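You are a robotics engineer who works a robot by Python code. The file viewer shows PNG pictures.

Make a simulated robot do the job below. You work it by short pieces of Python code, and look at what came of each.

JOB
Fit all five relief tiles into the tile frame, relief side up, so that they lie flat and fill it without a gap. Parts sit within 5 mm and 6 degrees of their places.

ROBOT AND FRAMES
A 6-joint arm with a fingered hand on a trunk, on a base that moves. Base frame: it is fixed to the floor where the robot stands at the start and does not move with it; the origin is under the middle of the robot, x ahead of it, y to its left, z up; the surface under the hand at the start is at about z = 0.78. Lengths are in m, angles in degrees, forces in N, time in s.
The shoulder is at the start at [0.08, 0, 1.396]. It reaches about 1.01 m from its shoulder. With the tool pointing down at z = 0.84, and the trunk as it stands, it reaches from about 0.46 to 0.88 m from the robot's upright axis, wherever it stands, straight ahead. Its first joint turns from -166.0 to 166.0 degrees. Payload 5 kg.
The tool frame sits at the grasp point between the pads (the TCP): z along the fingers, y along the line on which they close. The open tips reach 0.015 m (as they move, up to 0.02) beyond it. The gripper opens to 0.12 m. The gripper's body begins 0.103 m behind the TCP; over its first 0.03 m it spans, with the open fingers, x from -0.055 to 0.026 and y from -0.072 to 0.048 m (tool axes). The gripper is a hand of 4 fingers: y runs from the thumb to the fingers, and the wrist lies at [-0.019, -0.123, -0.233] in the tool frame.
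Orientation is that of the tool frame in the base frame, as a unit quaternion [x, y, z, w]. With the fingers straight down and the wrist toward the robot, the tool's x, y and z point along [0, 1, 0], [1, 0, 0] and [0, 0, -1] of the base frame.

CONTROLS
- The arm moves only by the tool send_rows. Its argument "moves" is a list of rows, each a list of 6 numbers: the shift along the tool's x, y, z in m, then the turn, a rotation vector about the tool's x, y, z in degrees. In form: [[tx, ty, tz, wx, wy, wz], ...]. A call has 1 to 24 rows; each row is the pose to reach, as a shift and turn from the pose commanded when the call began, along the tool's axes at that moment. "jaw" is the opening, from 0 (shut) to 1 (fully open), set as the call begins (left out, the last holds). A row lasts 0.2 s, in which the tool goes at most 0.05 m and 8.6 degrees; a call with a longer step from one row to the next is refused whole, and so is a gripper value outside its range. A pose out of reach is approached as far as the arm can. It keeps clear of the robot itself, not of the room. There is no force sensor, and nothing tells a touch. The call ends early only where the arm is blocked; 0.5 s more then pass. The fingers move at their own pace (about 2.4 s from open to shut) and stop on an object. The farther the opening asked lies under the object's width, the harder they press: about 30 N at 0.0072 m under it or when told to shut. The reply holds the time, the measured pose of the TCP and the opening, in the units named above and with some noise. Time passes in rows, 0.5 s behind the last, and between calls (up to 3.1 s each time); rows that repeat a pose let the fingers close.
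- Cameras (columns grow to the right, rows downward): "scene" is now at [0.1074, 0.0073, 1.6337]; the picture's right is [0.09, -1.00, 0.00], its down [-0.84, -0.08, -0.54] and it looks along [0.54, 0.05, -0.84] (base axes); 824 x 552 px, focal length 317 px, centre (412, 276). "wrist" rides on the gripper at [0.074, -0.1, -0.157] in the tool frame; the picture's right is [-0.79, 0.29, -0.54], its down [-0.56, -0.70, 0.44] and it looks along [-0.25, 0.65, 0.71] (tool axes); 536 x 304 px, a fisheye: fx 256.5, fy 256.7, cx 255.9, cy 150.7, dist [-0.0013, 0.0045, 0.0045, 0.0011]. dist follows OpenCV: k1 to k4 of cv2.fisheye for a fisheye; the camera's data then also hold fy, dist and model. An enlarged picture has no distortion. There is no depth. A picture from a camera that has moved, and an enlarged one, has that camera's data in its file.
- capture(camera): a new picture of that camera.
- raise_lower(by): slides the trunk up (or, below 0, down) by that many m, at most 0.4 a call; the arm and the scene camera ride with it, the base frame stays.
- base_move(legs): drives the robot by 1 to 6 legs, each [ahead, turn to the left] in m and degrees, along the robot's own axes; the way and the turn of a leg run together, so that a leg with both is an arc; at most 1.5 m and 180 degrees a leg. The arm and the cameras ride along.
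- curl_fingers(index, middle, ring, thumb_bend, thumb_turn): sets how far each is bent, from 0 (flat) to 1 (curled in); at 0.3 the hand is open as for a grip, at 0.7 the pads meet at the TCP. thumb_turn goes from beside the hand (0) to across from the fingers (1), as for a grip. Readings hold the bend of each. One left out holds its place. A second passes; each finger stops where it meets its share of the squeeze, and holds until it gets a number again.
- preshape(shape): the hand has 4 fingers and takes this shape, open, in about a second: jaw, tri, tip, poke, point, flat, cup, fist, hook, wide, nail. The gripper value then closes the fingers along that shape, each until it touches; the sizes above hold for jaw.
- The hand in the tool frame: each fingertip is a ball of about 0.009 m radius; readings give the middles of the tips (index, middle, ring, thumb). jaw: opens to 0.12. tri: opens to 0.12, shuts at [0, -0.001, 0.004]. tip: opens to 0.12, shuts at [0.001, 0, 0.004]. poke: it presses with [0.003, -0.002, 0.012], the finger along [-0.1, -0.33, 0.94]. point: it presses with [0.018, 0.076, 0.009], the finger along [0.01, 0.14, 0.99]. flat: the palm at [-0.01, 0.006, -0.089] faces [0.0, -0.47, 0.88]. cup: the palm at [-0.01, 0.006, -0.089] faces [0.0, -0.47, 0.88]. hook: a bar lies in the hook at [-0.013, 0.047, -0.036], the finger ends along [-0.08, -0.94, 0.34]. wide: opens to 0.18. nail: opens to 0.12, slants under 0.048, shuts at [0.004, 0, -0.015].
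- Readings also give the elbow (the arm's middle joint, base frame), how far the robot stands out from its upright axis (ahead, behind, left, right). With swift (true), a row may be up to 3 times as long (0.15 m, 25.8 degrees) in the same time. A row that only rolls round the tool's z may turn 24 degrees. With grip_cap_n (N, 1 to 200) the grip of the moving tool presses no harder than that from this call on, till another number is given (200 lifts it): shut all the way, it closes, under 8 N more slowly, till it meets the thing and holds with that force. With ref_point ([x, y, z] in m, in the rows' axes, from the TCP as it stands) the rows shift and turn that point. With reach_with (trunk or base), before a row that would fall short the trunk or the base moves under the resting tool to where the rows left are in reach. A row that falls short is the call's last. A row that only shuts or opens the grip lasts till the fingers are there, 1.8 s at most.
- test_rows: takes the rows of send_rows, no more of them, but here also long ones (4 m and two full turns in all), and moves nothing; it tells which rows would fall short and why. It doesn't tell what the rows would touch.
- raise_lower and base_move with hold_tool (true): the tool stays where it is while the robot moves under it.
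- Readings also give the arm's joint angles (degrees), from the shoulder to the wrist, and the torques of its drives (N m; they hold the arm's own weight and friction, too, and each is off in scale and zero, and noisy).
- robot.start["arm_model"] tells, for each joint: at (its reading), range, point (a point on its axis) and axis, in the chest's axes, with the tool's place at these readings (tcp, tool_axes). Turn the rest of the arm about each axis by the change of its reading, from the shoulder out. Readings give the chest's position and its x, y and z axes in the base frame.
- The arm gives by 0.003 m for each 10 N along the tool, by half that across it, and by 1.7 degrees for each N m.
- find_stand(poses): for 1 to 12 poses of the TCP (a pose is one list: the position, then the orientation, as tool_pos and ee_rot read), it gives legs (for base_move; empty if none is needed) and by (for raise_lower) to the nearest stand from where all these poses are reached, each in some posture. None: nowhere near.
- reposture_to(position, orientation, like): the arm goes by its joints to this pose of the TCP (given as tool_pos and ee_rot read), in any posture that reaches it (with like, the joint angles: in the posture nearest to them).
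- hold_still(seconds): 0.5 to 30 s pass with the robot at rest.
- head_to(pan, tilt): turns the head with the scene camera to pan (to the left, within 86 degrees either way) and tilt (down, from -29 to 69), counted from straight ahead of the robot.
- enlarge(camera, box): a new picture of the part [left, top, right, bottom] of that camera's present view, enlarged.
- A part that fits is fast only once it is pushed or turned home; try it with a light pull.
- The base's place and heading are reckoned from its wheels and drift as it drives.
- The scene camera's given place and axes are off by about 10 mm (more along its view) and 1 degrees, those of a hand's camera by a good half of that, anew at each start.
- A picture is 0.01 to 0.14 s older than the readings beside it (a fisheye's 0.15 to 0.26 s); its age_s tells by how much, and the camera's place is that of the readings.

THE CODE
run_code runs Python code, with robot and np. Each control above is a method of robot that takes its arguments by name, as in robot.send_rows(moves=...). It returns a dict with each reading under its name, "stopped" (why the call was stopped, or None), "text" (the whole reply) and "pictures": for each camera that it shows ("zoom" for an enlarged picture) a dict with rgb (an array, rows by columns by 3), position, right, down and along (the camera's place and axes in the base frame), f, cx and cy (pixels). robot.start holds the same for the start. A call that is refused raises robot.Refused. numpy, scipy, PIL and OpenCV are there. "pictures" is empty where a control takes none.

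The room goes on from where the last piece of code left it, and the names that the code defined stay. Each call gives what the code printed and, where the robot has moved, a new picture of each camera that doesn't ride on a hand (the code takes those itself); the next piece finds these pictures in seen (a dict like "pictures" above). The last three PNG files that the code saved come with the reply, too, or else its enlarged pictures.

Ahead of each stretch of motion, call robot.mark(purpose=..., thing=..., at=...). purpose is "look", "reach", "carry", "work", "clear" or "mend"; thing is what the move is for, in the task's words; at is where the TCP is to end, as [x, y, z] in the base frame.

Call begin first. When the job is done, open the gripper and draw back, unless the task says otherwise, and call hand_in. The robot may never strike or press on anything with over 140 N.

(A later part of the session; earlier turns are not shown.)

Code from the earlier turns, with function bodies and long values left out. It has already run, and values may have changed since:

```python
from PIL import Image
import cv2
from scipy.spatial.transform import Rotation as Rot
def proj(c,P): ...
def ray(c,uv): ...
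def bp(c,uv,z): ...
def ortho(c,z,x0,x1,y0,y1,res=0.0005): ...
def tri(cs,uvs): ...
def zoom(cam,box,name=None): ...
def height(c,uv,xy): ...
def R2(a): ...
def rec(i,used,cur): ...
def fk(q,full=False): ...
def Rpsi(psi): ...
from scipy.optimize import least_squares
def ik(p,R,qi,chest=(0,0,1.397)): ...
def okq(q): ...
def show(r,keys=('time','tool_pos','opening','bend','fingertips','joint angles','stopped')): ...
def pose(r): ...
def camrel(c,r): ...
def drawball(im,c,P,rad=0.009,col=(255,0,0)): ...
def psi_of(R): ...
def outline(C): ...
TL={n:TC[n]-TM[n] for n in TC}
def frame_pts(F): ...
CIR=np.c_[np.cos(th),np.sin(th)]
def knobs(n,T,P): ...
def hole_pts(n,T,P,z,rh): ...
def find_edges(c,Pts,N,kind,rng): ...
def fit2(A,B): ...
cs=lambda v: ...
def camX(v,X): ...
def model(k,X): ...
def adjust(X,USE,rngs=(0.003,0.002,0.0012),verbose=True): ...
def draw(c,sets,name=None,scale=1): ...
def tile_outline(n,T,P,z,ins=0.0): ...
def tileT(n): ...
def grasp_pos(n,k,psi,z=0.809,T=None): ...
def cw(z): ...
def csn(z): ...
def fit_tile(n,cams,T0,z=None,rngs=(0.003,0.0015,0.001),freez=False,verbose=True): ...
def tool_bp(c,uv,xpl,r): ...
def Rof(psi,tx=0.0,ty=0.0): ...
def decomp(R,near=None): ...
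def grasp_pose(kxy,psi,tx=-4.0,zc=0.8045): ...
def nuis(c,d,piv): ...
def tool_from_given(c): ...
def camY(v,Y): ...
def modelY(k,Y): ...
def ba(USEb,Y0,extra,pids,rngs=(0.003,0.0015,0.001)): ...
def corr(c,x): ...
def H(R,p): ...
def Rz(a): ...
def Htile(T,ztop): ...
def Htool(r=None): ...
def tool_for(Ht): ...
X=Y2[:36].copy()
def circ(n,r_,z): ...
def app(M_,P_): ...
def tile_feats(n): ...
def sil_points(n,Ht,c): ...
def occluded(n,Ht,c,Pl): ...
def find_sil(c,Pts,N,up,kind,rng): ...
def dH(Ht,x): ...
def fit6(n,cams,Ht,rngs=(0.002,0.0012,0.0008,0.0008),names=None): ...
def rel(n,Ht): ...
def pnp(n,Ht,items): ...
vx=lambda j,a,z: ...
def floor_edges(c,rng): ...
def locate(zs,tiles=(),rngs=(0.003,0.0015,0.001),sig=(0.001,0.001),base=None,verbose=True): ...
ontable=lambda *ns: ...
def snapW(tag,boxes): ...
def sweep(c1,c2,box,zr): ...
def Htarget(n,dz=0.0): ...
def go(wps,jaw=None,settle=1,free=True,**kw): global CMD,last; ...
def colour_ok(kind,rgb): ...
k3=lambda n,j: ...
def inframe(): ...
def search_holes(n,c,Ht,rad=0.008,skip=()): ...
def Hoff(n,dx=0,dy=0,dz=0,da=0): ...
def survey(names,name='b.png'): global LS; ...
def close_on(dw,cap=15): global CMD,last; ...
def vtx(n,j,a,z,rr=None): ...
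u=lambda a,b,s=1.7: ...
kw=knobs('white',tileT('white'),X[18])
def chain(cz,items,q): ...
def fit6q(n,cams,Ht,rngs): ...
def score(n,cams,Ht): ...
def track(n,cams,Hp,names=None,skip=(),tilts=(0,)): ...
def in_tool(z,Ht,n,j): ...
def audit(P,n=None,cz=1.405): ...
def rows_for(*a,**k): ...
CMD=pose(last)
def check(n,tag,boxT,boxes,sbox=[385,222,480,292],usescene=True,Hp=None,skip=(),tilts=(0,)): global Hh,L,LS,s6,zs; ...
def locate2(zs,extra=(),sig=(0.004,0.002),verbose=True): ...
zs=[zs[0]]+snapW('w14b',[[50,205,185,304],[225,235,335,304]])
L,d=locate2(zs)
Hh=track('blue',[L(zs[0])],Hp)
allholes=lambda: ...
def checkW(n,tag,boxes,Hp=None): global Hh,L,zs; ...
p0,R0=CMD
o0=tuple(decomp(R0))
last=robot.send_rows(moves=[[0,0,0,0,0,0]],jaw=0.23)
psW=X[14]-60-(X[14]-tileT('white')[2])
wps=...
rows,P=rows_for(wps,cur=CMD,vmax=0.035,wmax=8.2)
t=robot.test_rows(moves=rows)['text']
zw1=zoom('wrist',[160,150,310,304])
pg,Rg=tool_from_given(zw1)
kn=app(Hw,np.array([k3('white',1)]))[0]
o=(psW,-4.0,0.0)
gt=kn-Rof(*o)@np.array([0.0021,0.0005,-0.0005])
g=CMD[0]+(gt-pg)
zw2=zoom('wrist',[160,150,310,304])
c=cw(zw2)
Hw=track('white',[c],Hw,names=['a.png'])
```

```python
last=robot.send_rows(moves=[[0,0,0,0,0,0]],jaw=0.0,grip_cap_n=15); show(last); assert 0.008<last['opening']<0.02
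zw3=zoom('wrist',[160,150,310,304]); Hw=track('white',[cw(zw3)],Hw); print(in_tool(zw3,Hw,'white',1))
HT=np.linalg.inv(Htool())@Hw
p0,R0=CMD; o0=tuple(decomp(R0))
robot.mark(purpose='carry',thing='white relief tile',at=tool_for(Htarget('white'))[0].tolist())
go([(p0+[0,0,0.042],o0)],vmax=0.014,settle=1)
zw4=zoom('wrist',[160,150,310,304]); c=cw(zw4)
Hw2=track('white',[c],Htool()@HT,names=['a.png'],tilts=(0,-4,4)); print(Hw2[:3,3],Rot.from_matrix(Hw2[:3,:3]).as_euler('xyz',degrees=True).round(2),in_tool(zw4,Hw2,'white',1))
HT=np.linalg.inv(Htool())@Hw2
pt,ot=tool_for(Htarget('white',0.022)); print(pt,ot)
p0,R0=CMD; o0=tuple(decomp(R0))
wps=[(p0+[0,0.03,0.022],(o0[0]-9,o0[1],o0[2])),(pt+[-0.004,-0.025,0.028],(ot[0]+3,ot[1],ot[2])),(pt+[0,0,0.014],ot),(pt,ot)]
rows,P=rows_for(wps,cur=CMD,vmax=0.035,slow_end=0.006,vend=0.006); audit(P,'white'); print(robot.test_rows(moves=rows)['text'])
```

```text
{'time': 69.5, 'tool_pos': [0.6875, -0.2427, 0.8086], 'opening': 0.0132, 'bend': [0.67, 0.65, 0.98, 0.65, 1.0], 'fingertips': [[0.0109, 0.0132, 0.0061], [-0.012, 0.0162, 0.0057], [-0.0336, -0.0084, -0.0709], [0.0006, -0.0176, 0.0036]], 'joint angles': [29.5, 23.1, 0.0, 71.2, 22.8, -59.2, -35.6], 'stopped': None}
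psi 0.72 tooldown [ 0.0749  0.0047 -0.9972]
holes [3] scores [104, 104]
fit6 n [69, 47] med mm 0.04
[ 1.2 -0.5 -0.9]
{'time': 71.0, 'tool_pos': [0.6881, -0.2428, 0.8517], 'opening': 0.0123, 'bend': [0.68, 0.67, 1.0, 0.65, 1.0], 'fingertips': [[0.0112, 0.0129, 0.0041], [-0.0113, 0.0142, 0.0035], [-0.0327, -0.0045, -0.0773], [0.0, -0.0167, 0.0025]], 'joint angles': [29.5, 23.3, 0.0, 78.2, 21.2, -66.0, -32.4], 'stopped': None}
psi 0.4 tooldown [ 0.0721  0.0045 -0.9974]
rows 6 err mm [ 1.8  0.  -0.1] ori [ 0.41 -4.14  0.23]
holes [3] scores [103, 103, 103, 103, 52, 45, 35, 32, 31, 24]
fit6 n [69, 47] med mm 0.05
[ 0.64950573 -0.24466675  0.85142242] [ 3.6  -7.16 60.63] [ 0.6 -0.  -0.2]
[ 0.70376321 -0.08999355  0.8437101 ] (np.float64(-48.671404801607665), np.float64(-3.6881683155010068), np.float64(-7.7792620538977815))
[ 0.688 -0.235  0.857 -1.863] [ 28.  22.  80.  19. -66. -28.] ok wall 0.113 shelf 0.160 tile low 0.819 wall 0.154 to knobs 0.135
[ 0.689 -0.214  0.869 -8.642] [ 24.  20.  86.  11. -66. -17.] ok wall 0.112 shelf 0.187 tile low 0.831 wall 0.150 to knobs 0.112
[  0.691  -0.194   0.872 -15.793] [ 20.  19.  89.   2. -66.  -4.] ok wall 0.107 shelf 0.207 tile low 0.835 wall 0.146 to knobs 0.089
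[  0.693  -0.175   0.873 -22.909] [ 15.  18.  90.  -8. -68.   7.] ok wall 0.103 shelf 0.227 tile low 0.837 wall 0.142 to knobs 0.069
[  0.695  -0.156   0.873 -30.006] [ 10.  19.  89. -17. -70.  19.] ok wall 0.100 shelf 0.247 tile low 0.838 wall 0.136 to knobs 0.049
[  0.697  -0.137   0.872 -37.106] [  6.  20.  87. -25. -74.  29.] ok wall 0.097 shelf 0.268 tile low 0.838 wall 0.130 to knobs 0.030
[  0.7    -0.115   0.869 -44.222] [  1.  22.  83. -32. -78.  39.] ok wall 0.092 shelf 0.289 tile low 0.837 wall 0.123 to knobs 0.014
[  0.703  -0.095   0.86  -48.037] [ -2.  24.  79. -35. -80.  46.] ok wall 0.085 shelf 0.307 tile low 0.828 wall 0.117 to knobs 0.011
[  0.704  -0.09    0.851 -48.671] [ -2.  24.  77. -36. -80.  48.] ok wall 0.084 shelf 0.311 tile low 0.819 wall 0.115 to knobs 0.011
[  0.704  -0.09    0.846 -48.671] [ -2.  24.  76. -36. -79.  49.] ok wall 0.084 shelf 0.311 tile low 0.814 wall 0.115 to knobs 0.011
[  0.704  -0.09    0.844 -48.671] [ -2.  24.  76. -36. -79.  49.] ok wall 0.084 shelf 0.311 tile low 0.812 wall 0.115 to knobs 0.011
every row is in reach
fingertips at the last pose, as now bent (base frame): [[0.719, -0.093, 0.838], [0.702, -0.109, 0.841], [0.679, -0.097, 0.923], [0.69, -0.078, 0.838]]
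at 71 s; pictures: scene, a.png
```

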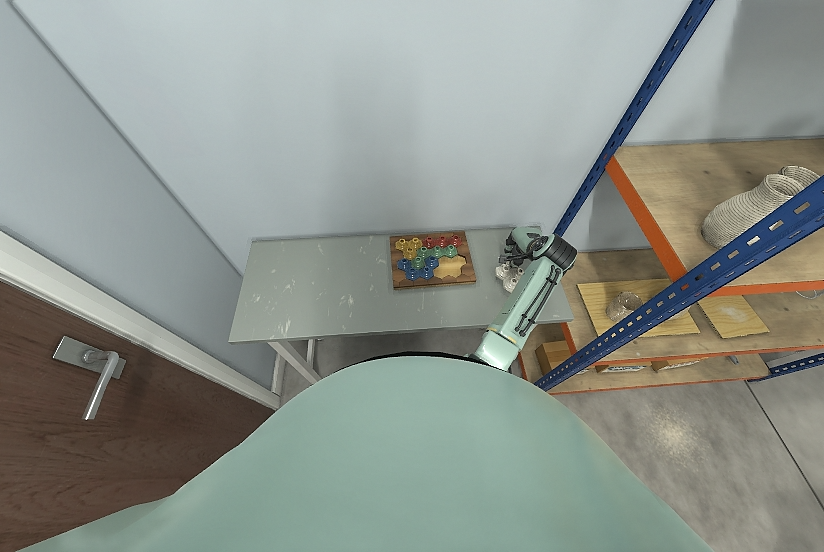

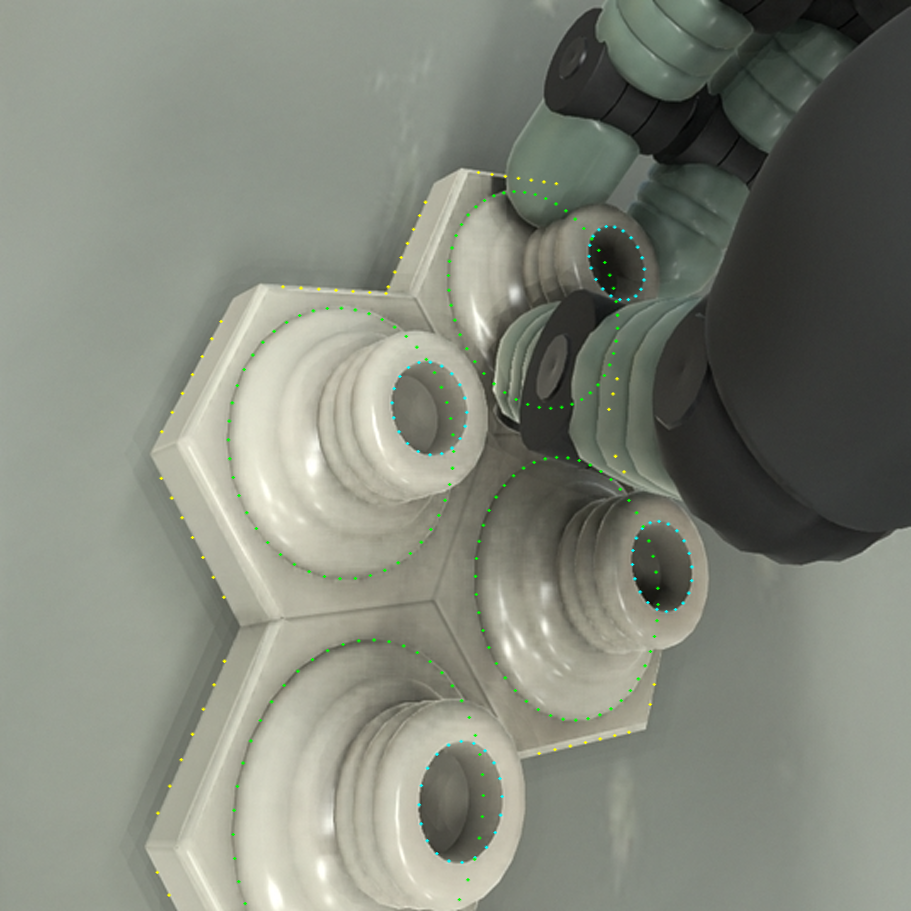

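```python
go(wps,vmax=0.035,slow_end=0.006,vend=0.006,settle=2)
BW=[[160,150,310,304],[70,130,200,260],[60,215,190,304]]
checkW('white','w17',BW)
s6=zoom('scene',[400,225,490,295]); LS,ds=locate([s6],base=csn,sig=(0.001,0.0005),tiles=inframe())
Hh=track('white',[L(zs[0]),LS(s6)],Hh,names=['a.png','b.png']); rel('white',Hh)
Image.fromarray(cv2.resize(robot.capture(camera='wrist')['pictures']['wrist']['rgb'],None,fx=2,fy=2)).save('c.png')
```

```text
{'time': 73.8, 'tool_pos': [0.7024, -0.09, 0.8413], 'opening': 0.0119, 'bend': [0.68, 0.67, 1.0, 0.66, 1.0], 'fingertips': [[0.0112, 0.0129, 0.0041], [-0.0113, 0.0142, 0.0035], [-0.0327, -0.0045, -0.0773], [0.0007, -0.0164, 0.0037]], 'joint angles': [-2.3, 23.6, 0.0, 76.4, -35.8, -78.7, 48.5], 'stopped': None}
psi -48.14 tooldown [-0.0599 -0.1401 -0.9883]
rows 13 err mm [-1.4 -0.  -2.4] ori [-48.4   -3.74  -7.92]
holes 13 [ 2.2 -1.   0.6] [-0.9 -1.  -0.1  1.5 -6.4 -0.3  0.3 -0.4 -1.9  0.5  0.4 -0.2  0.5  0.4
  0.9 -0.3  1.   1.2  0.3 -0.1 -0.8 -0.8 -0.5  2.3  0.8 -1.8]
locate [ 2.1  -0.88 -0.81] [-0.02 -0.02 -0.04] n [6, 40, 16, 20, 45, 41, 20, 60, 6, 40, 4] med 0.04
holes [4] scores [94, 94]
fit6 n [72, 33] med mm 0.04
white vs place: rot(x,y,z) deg [-0.44 -0.43 -0.31] cell bottoms (far,left,up) mm [[1.1, -1.6, 20.0], [0.8, -1.6, 20.4], [1.2, -1.4, 19.6], [0.9, -1.4, 19.9]]
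locate [-0.14 -0.05 -0.03] [ 0.01  0.01 -0.  ] n [26, 7, 20, 20, 30] med 0.06
holes [4, 4] scores [122, 121]
fit6 n [39, 23, 72, 44] med mm 0.10
white vs place: rot(x,y,z) deg [-0.46 -0.96 -0.23] cell bottoms (far,left,up) mm [[0.7, -0.8, 19.9], [0.5, -0.8, 20.3], [0.8, -0.7, 19.1], [0.6, -0.7, 19.5]]
at 74 s; pictures: scene, a.png, b.png, c.png
```

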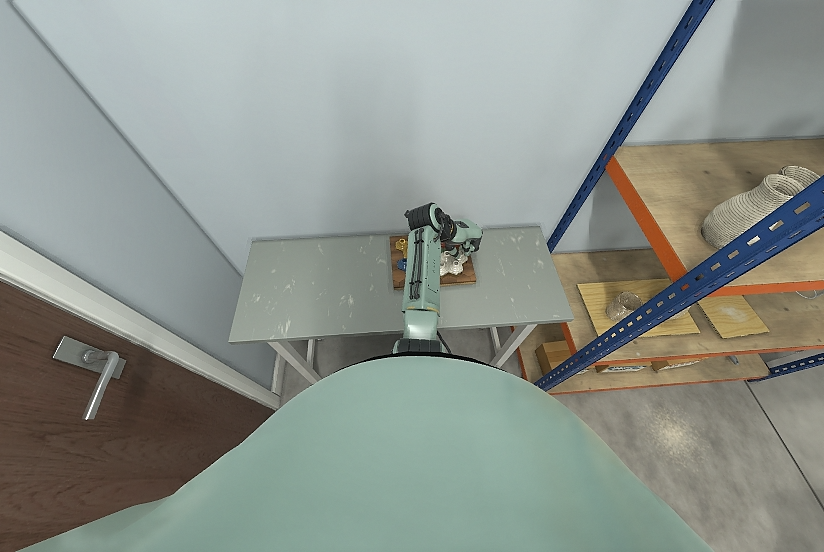

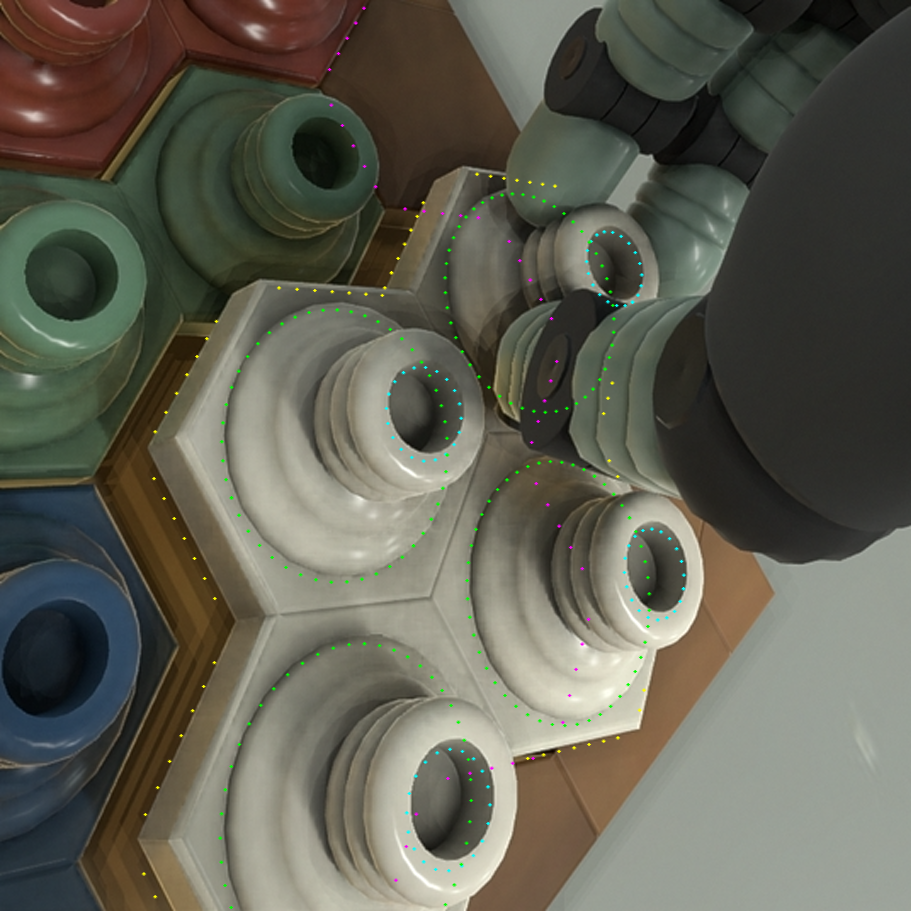

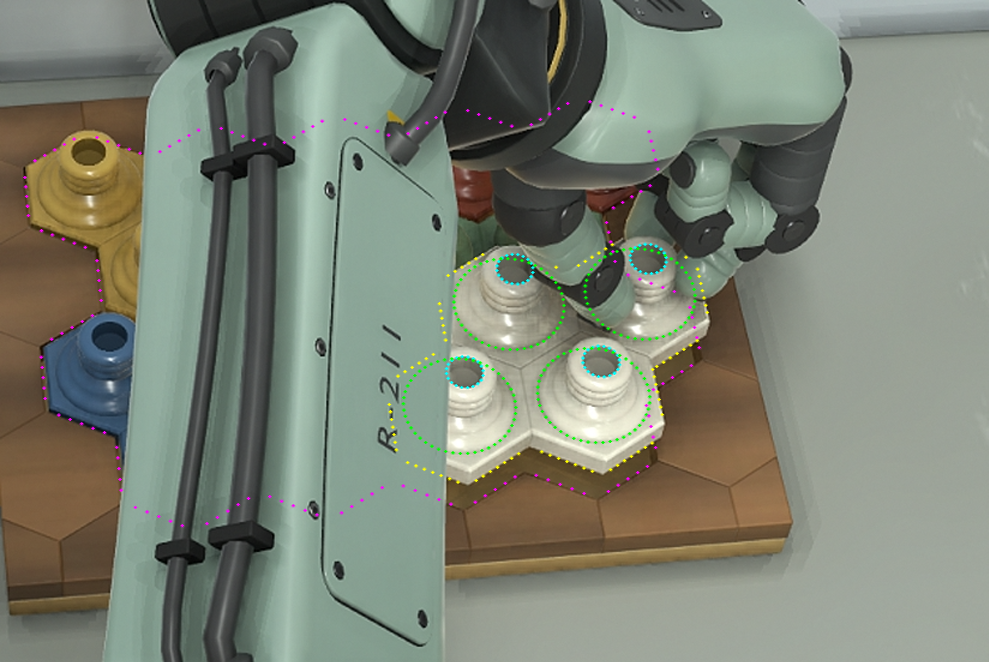

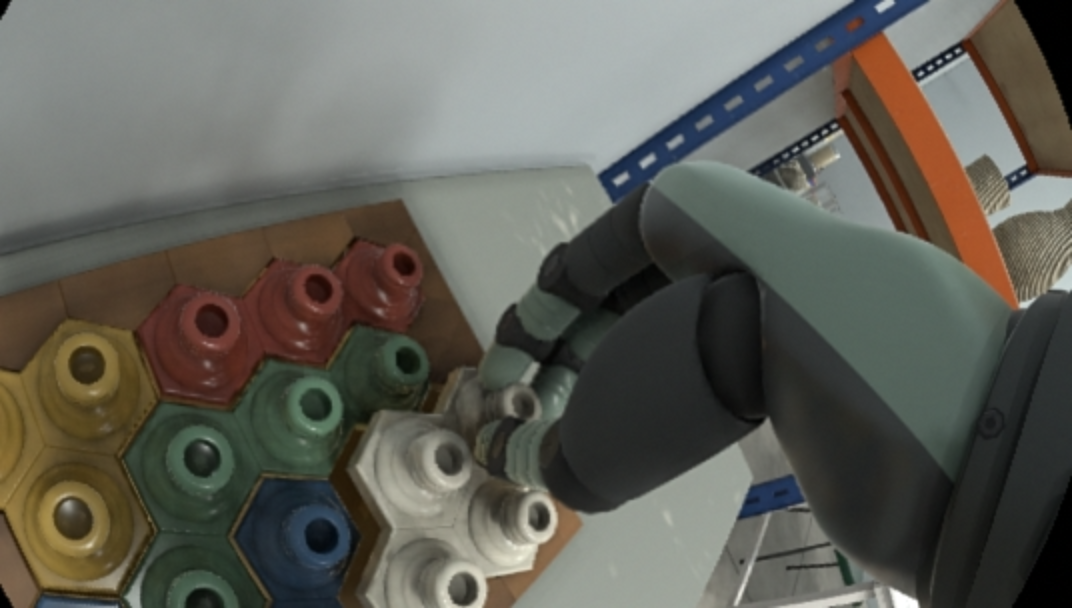

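```python
Hm=Htarget('white',0.0198)@H(Rot.from_rotvec(np.radians([-0.45,-0.6,-0.27])).as_matrix(),[0.0008,-0.0008,0]); rel('white',Hm)
HT=np.linalg.inv(H(CMD[1],CMD[0]))@Hm
p1,o1=tool_for(Hoff('white',-0.0001,0,0.0145)); p2,o2=tool_for(Hoff('white',-0.0001,0,0.0115))
go([(p1,o1),(p2,o2)],vmax=0.004,wmax=1.5,free=False,settle=2)
checkW('white','w18',BW,Hp=Htarget('white',0.0115))
s6=zoom('scene',[400,225,490,295]); LS,ds=locate([s6],base=csn,sig=(0.001,0.0005),tiles=inframe())
Hh2=track('white',[L(zs[0]),LS(s6)],Hh,names=['a.png','b.png']); rel('white',Hh2)
```

```text
white vs place: rot(x,y,z) deg [-0.45 -0.6  -0.27] cell bottoms (far,left,up) mm [[1.2, -1.1, 19.9], [1.0, -1.1, 20.3], [1.3, -0.9, 19.3], [1.1, -0.9, 19.7]]
{'time': 75.1, 'tool_pos': [0.7015, -0.0908, 0.8343], 'opening': 0.0111, 'bend': [0.67, 0.67, 1.0, 0.66, 1.0], 'fingertips': [[0.0112, 0.0129, 0.0041], [-0.0119, 0.0139, 0.0058], [-0.0334, -0.0053, -0.0781], [0.0007, -0.0164, 0.0037]], 'joint angles': [-2.2, 23.7, 0.0, 74.9, -35.5, -78.0, 48.9], 'stopped': None}
psi -48.18 tooldown [-0.0683 -0.1348 -0.9885]
rows 6 err mm [ 0.  -1.5  1.7] ori [-48.4   -3.19  -8.08]
holes 13 [1.8 0.3 2.2] [-1.7  0.1 -1.   2.2  1.  -0.1  0.2 -0.8 -2.4  1.1 -0.2 -0.2 -0.3 -1.4
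  1.  -0.1  2.1  2.1  1.8 -0.2 -2.7 -1.2 -1.4  1.8  0.8 -1.7]
locate [1.42 0.36 0.8 ] [-0.04  0.06 -0.03] n [4, 40, 20, 13, 40, 40, 20, 58, 4, 40] med 0.03
holes [4] scores [92, 92]
fit6 n [71, 36] med mm 0.03
white vs place: rot(x,y,z) deg [ 0.61 -0.46  0.22] cell bottoms (far,left,up) mm [[-0.5, -0.4, 12.1], [-0.3, -0.4, 11.7], [-0.6, -0.6, 12.1], [-0.4, -0.6, 11.6]]
locate [-0.36 -0.06  0.23] [ 0.01  0.01 -0.  ] n [12, 6, 23, 20, 14] med 0.07
holes [4, 4] scores [181, 181]
fit6 n [71, 37, 72, 44] med mm 0.07
white vs place: rot(x,y,z) deg [ 0.62 -0.59  0.24] cell bottoms (far,left,up) mm [[-0.5, -0.6, 12.0], [-0.3, -0.6, 11.5], [-0.5, -0.8, 11.8], [-0.4, -0.8, 11.3]]
at 75 s; pictures: scene, a.png, b.png
```

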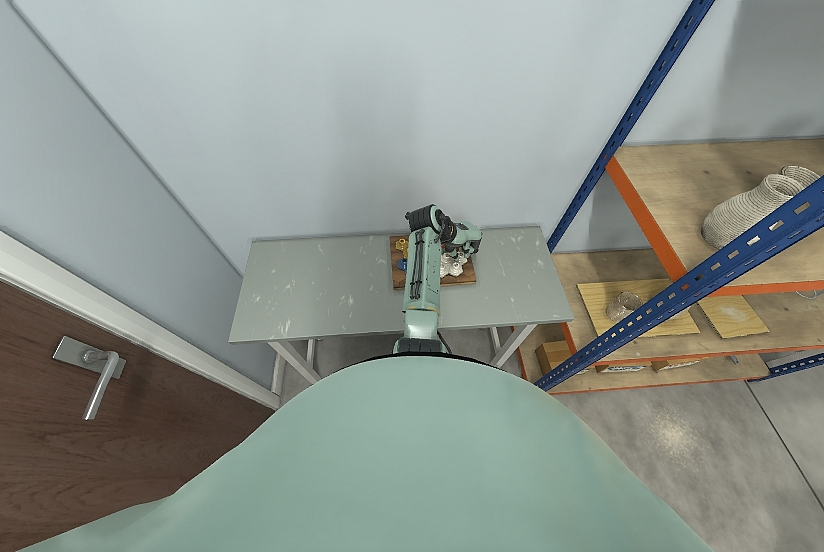

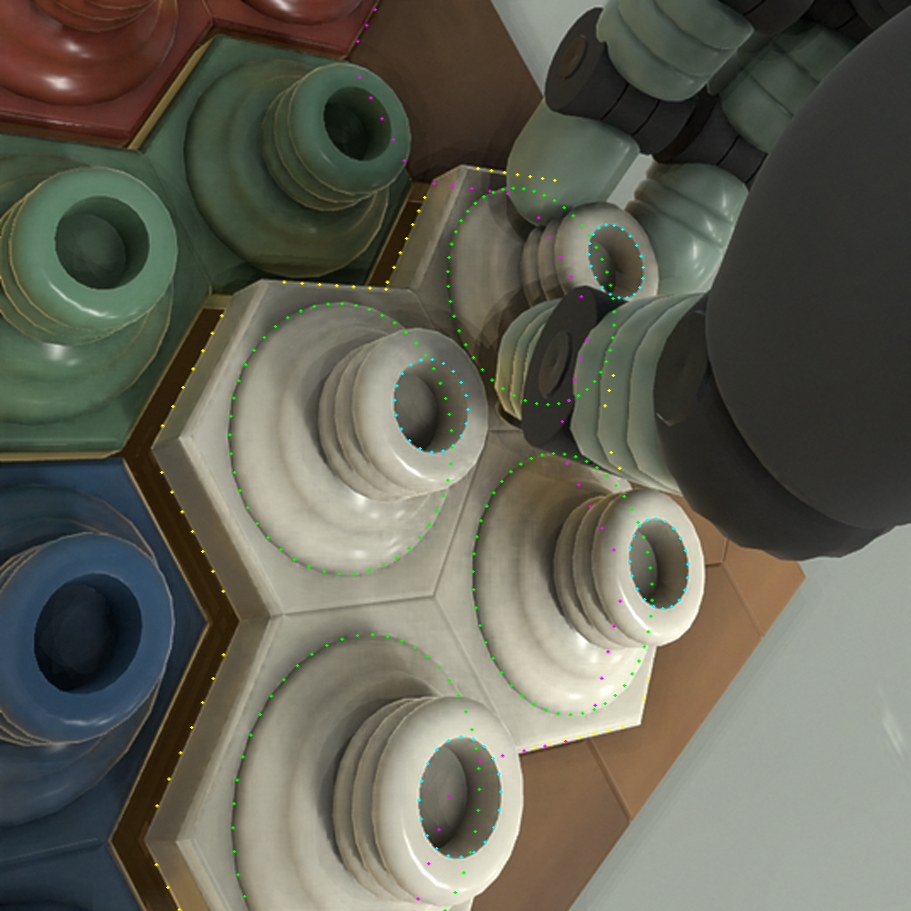

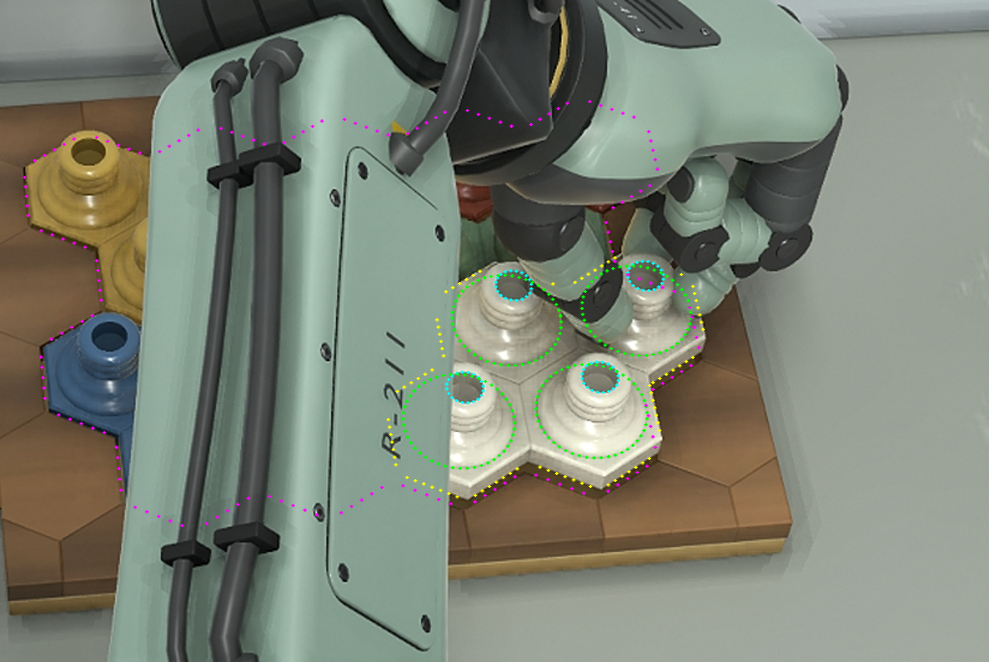

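```python
HT=np.linalg.inv(H(CMD[1],CMD[0]))@Hh2
p1,o1=tool_for(Hoff('white',-0.0001,-0.0001,0.009)); p2,o2=tool_for(Hoff('white',-0.0001,-0.0001,-0.0002))
go([(p1,o1),(p2,o2)],vmax=0.004,wmax=1.5,free=False,settle=2)
checkW('white','w19',BW,Hp=Htarget('white'))
s6=zoom('scene',[400,225,490,295]); LS,ds=locate([s6],base=csn,sig=(0.001,0.0005),tiles=inframe())
Hh2=track('white',[L(zs[0]),LS(s6)],Hh,names=['a.png','b.png']); rel('white',Hh2)
```

```text
{'time': 76.6, 'tool_pos': [0.7015, -0.0879, 0.8208], 'opening': 0.0111, 'bend': [0.67, 0.67, 1.0, 0.66, 1.0], 'fingertips': [[0.0112, 0.0129, 0.0041], [-0.0125, 0.0138, 0.0037], [-0.0334, -0.0053, -0.0781], [0.0007, -0.0164, 0.0037]], 'joint angles': [-2.6, 24.0, 0.0, 72.4, -36.5, -76.8, 50.3], 'stopped': None}
psi -48.14 tooldown [-0.0766 -0.1463 -0.9863]
rows 7 err mm [-0.3  0.5 -0. ] ori [-48.4   -3.37  -8.89]
holes 12 [1.4 0.2 0.6] [ 0.2 -0.4 -1.   0.   1.5 -0.3 -3.   0.3 -2.2  1.   0.4 -0.9  0.2 -0.4
 -0.4 -0.3  2.6  1.8  2.4 -0.8 -1.3  4.3 -0.4 -0.3]
locate [ 1.09  0.27 -0.49] [-0.01  0.02 -0.02] n [3, 40, 20, 10, 40, 40, 20, 52, 38] med 0.03
holes [4] scores [76, 76]
fit6 n [73, 12] med mm 0.04
white vs place: rot(x,y,z) deg [-0.06  0.23  0.04] cell bottoms (far,left,up) mm [[-0.3, 0.7, -0.2], [-0.3, 0.7, -0.1], [-0.3, 0.7, -0.1], [-0.3, 0.7, -0.0]]
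locate [-0.   -0.03 -0.22] [ 0.01  0.01 -0.01] n [15, 4, 20, 17, 9] med 0.07
holes [4, 4] scores [150, 150]
fit6 n [73, 12, 76, 18] med mm 0.05
white vs place: rot(x,y,z) deg [-0.08  0.04  0.1 ] cell bottoms (far,left,up) mm [[-0.2, 0.8, -0.1], [-0.1, 0.8, -0.0], [-0.2, 0.7, -0.1], [-0.2, 0.7, -0.0]]
at 77 s; pictures: scene, a.png, b.png
```

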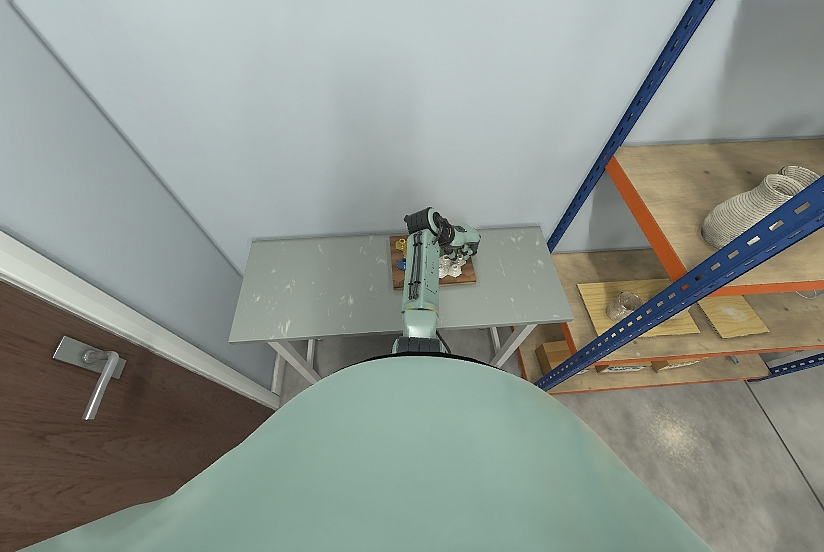

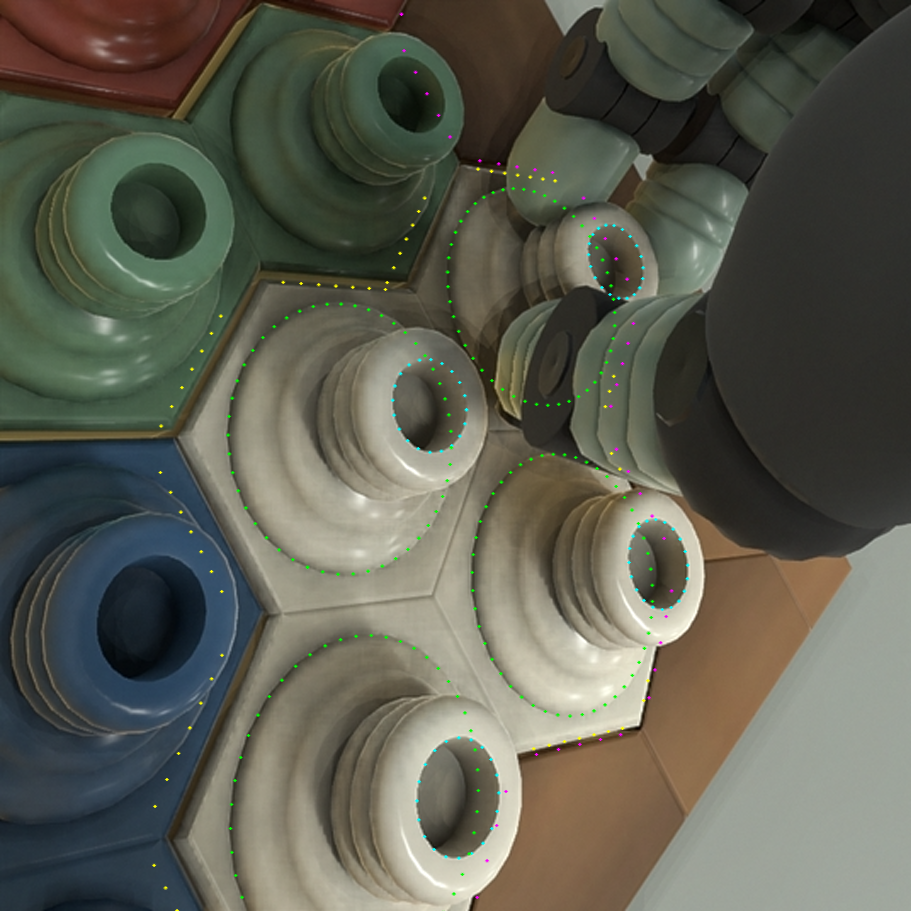

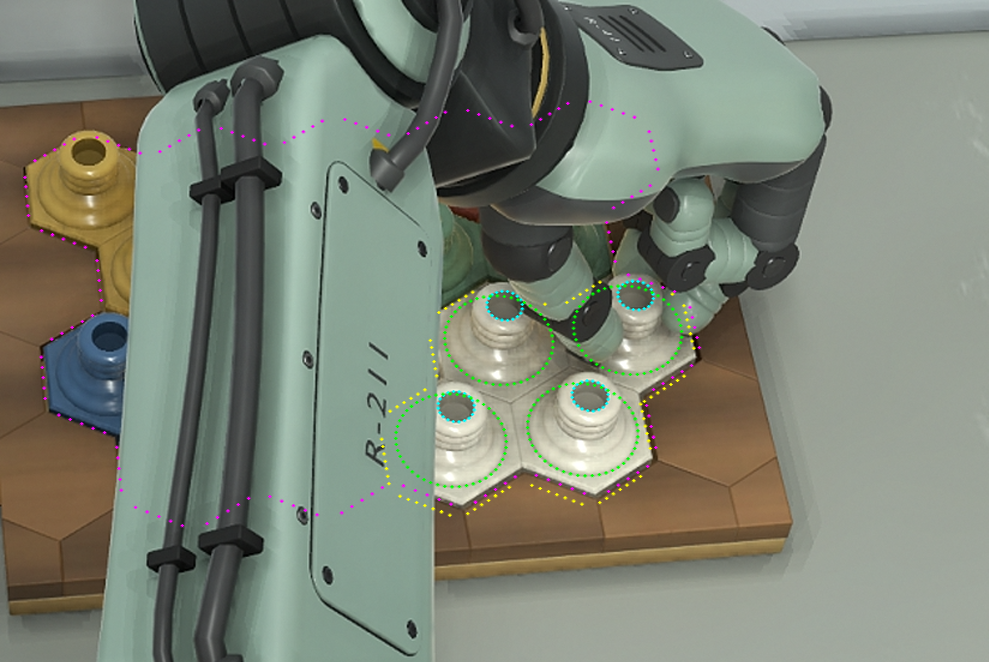

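```python
p0,R0=CMD; o0=tuple(decomp(R0)); pe=np.array([0.60,-0.17,0.98])
robot.mark(purpose='clear',thing='white relief tile',at=pe.tolist())
rows,P=rows_for([(p0+[0,0,0.05],o0)],cur=CMD,vmax=0.025)
last=robot.send_rows(moves=[[0,0,0,0,0,0]]*2+rows,jaw=0.23); show(last); CMD=pose(last)
go([(pe,(0,0,0))],jaw=1.0,settle=2)
survey(['red','green','yellow','blue','white'],'a.png')
w=robot.capture(camera='wrist')['pictures']['wrist']; Image.fromarray(cv2.resize(w['rgb'],None,fx=2,fy=2)).save('b.png')
```

```text
{'time': 79.2, 'tool_pos': [0.701, -0.0868, 0.8714], 'opening': 0.0285, 'bend': [0.61, 0.61, 0.95, 0.6, 1.0], 'fingertips': [[0.011, 0.0228, 0.0053], [-0.0119, 0.023, 0.0054], [-0.0327, -0.009, -0.0663], [-0.0003, -0.0243, 0.0037]], 'joint angles': [-2.6, 24.6, 0.0, 79.9, -35.5, -83.3, 45.4], 'stopped': None}
psi -48.15 tooldown [-0.0754 -0.1438 -0.9867]
{'time': 81.8, 'tool_pos': [0.6003, -0.1707, 0.9824], 'opening': 0.1178, 'bend': [0.3, 0.3, 0.95, 0.2, 0.97], 'fingertips': [[0.0118, 0.0693, 0.0038], [-0.0114, 0.0694, 0.0043], [-0.0327, -0.009, -0.0663], [0.0001, -0.0705, 0.0024]], 'joint angles': [25.5, 16.9, 0.0, 113.0, 15.1, -95.6, -19.9], 'stopped': None}
psi 0.4 tooldown [-0.0028 -0.0057 -1.    ]
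rows 11 err mm [ 0.3 -0.7  2.4] ori [ 0.4   0.16 -0.32]
locate [-0.55  0.19  0.2 ] [-0.01 -0.    0.02] n [46, 13] med 0.16
red [ 0.7686 -0.0319 10.4053  0.8219] n [[20, 20, 20]] med mm 0.04
red vs place: rot(x,y,z) deg [ 0.    0.   -1.09] cell bottoms (far,left,up) mm [[0.7, 0.1, 0.0], [-0.1, 0.1, 0.0], [-1.0, 0.1, 0.0]]
green [ 0.7139 -0.0032 11.0243  0.8219] n [[20, 20, 20, 20]] med mm 0.04
green vs place: rot(x,y,z) deg [ 0.    0.   -0.47] cell bottoms (far,left,up) mm [[0.2, 0.8, 0.0], [-0.0, 0.4, 0.0], [-0.4, 0.4, 0.0], [-0.7, 0.4, 0.0]]
yellow [ 0.7345  0.0744 12.1772  0.8219] n [[20, 20, 20]] med mm 0.04
yellow vs place: rot(x,y,z) deg [0.   0.   0.68] cell bottoms (far,left,up) mm [[0.1, 0.8, 0.0], [0.6, 0.8, 0.0], [0.3, 0.3, 0.0]]
blue [ 0.6568  0.0356 11.7201  0.8219] n [[20, 20, 20, 20]] med mm 0.03
blue vs place: rot(x,y,z) deg [0.   0.   0.23] cell bottoms (far,left,up) mm [[-0.7, 0.3, 0.0], [-0.6, 0.1, 0.0], [-0.5, 0.1, 0.0], [-0.4, 0.3, 0.0]]
white [ 0.6765 -0.061  11.5678  0.8219] n [[20, 20, 20, 20]] med mm 0.04
white vs place: rot(x,y,z) deg [0.   0.   0.07] cell bottoms (far,left,up) mm [[-0.5, 1.1, 0.0], [-0.4, 1.1, 0.0], [-0.5, 1.0, 0.0], [-0.4, 1.0, 0.0]]
at 82 s; pictures: scene, a.png, b.png
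```

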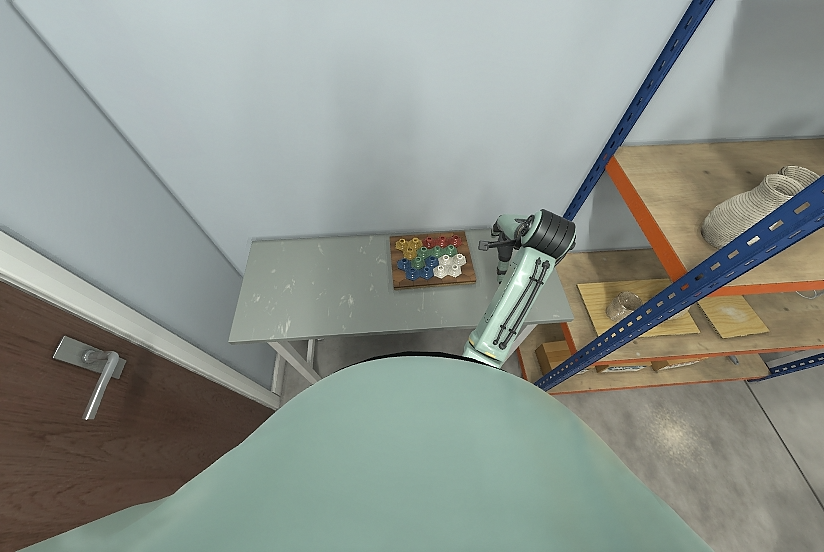

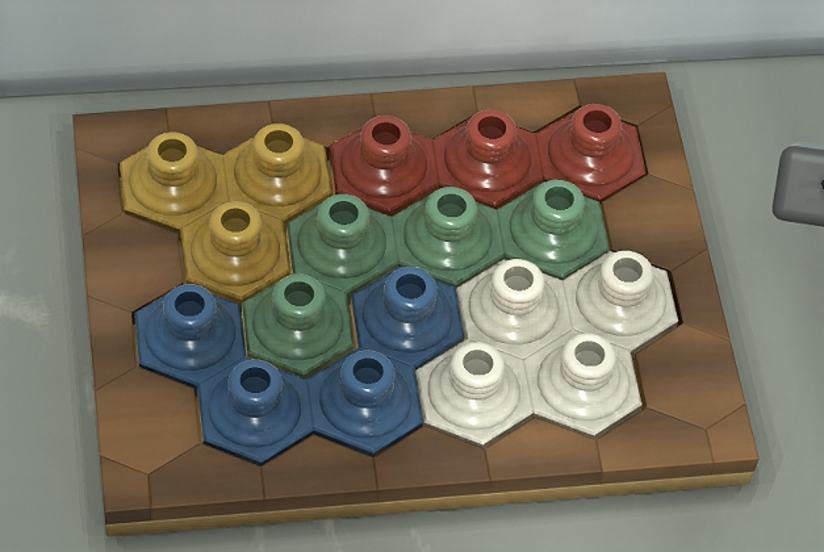

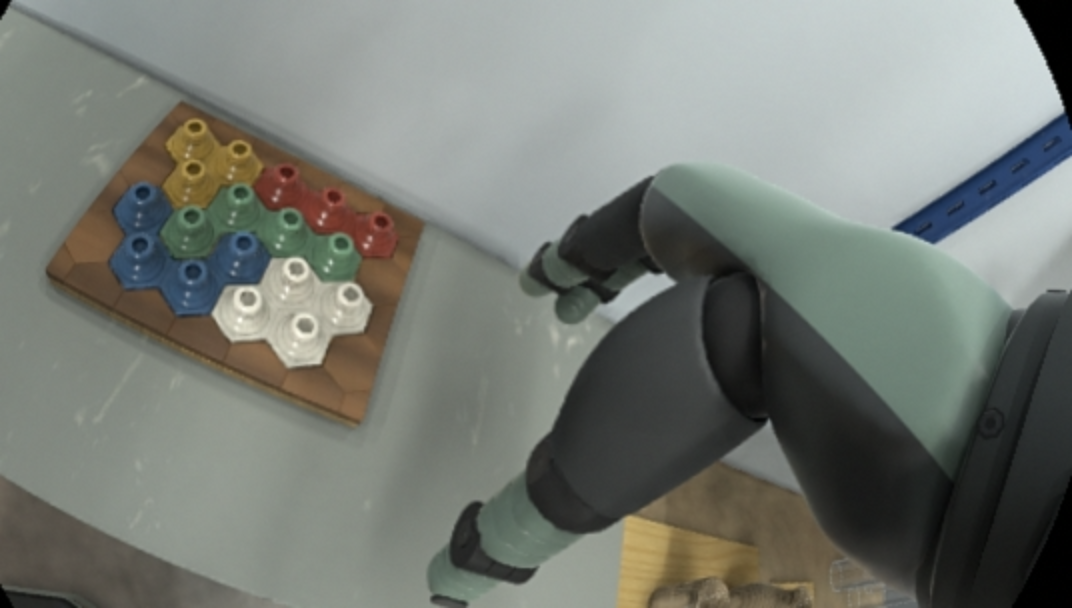

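```python
zs=snapW('w20',[[20,45,130,170],[100,70,215,215]]); L,d=locate2(zs); s6=zoom('scene',[385,225,480,295])
for n,T,z in inframe():
    out=[]
    for j in range(len(TL[n])):
        k=np.r_[knobs(n,T,X[18])[j],z]; N=np.c_[CIR,np.zeros(20)]
        M=[(c_,find_edges(c_,k+N*X[20],N,n,0.0015)) for c_ in [L(zs[0]),L(zs[1]),LS(s6)]]; M=[m for m in M if len(m[1])>8]
        f=lambda x: np.concatenate([((proj(c_,(x+N*X[20])[E[:,0].astype(int)])-E[:,1:3])*E[:,3:5]).sum(1)/E[:,5]/0.0002 for c_,E in M])
        out.append((round((least_squares(f,k,x_scale=1e-3,loss='cauchy').x[2]-X[15])*1000,1),len(M)))
    print(n,'knob top over rim, mm (views):',out)
```

```text
holes 25 [-1.2 -0.2 -0. ] [-0.2 -0.1  0.1  0.4  0.2 -0.1  0.5  0.  -0.1  0.3  0.2 -0.6 -1.5 -0.8
 -0.2 -0.6 -0.2  0.7  0.6  0.1 -0.8  0.1 -0.1  0.5 -0.3  0.2  1.5 -0.1
 -1.  -0.3  0.9  0.4  0.4  0.7  0.1  0.2  0.3  0.3 -1.6  0.3 -0.1  0.1
  0.6 -0.3 -0.1 -0.1 -0.1 -1.4  0.4 -0.1]
locate [-1.42  0.03  0.21] [-0.02  0.15 -0.25] n [16, 40, 60, 80, 17, 18, 60, 80, 40, 40, 80, 7, 4] med 0.03
red knob top over rim, mm (views): [(np.float64(21.8), 2), (np.float64(21.9), 2), (np.float64(21.9), 2)]
green knob top over rim, mm (views): [(np.float64(21.8), 3), (np.float64(22.0), 3), (np.float64(21.9), 2), (np.float64(22.0), 2)]
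yellow knob top over rim, mm (views): [(np.float64(21.8), 2), (np.float64(21.8), 3), (np.float64(21.8), 3)]
blue knob top over rim, mm (views): [(np.float64(21.8), 2), (np.float64(21.7), 2), (np.float64(21.8), 3), (np.float64(21.9), 3)]
white knob top over rim, mm (views): [(np.float64(21.9), 2), (np.float64(22.1), 2), (np.float64(21.8), 3), (np.float64(21.9), 2)]
at 82 s; pictures: 250_zoom.png, 251_zoom.png, 252_zoom.png
```

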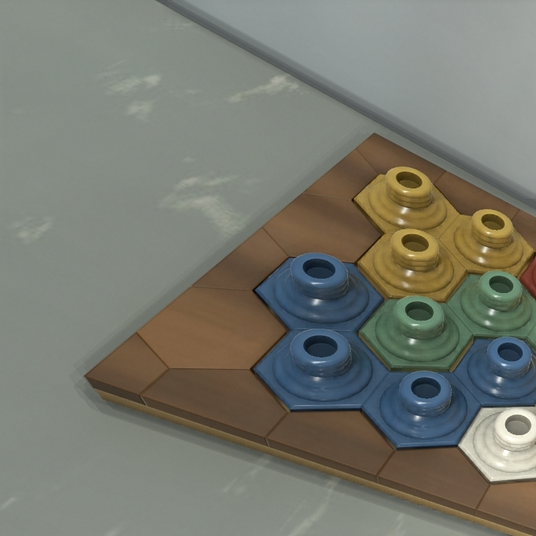

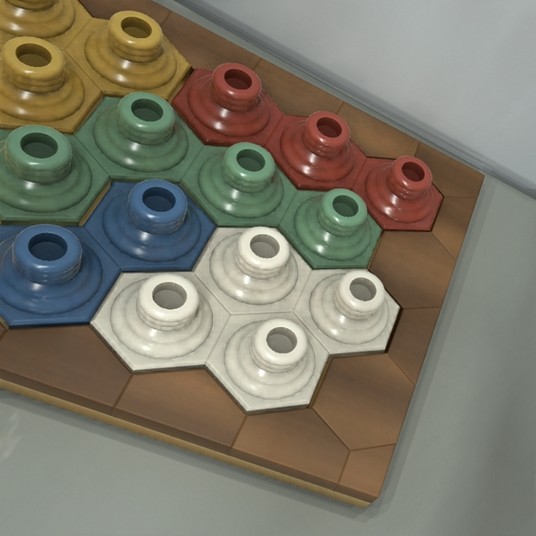

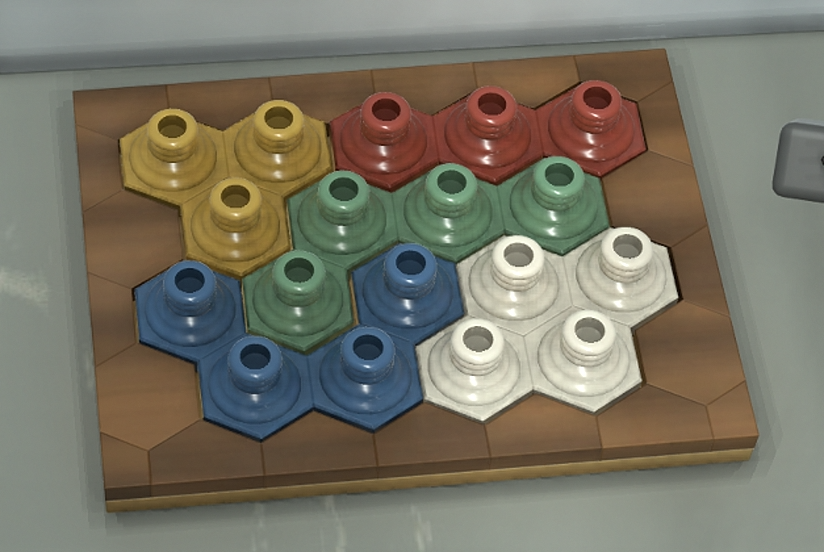

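Request:
hand_in()

```text
Handed in.
```

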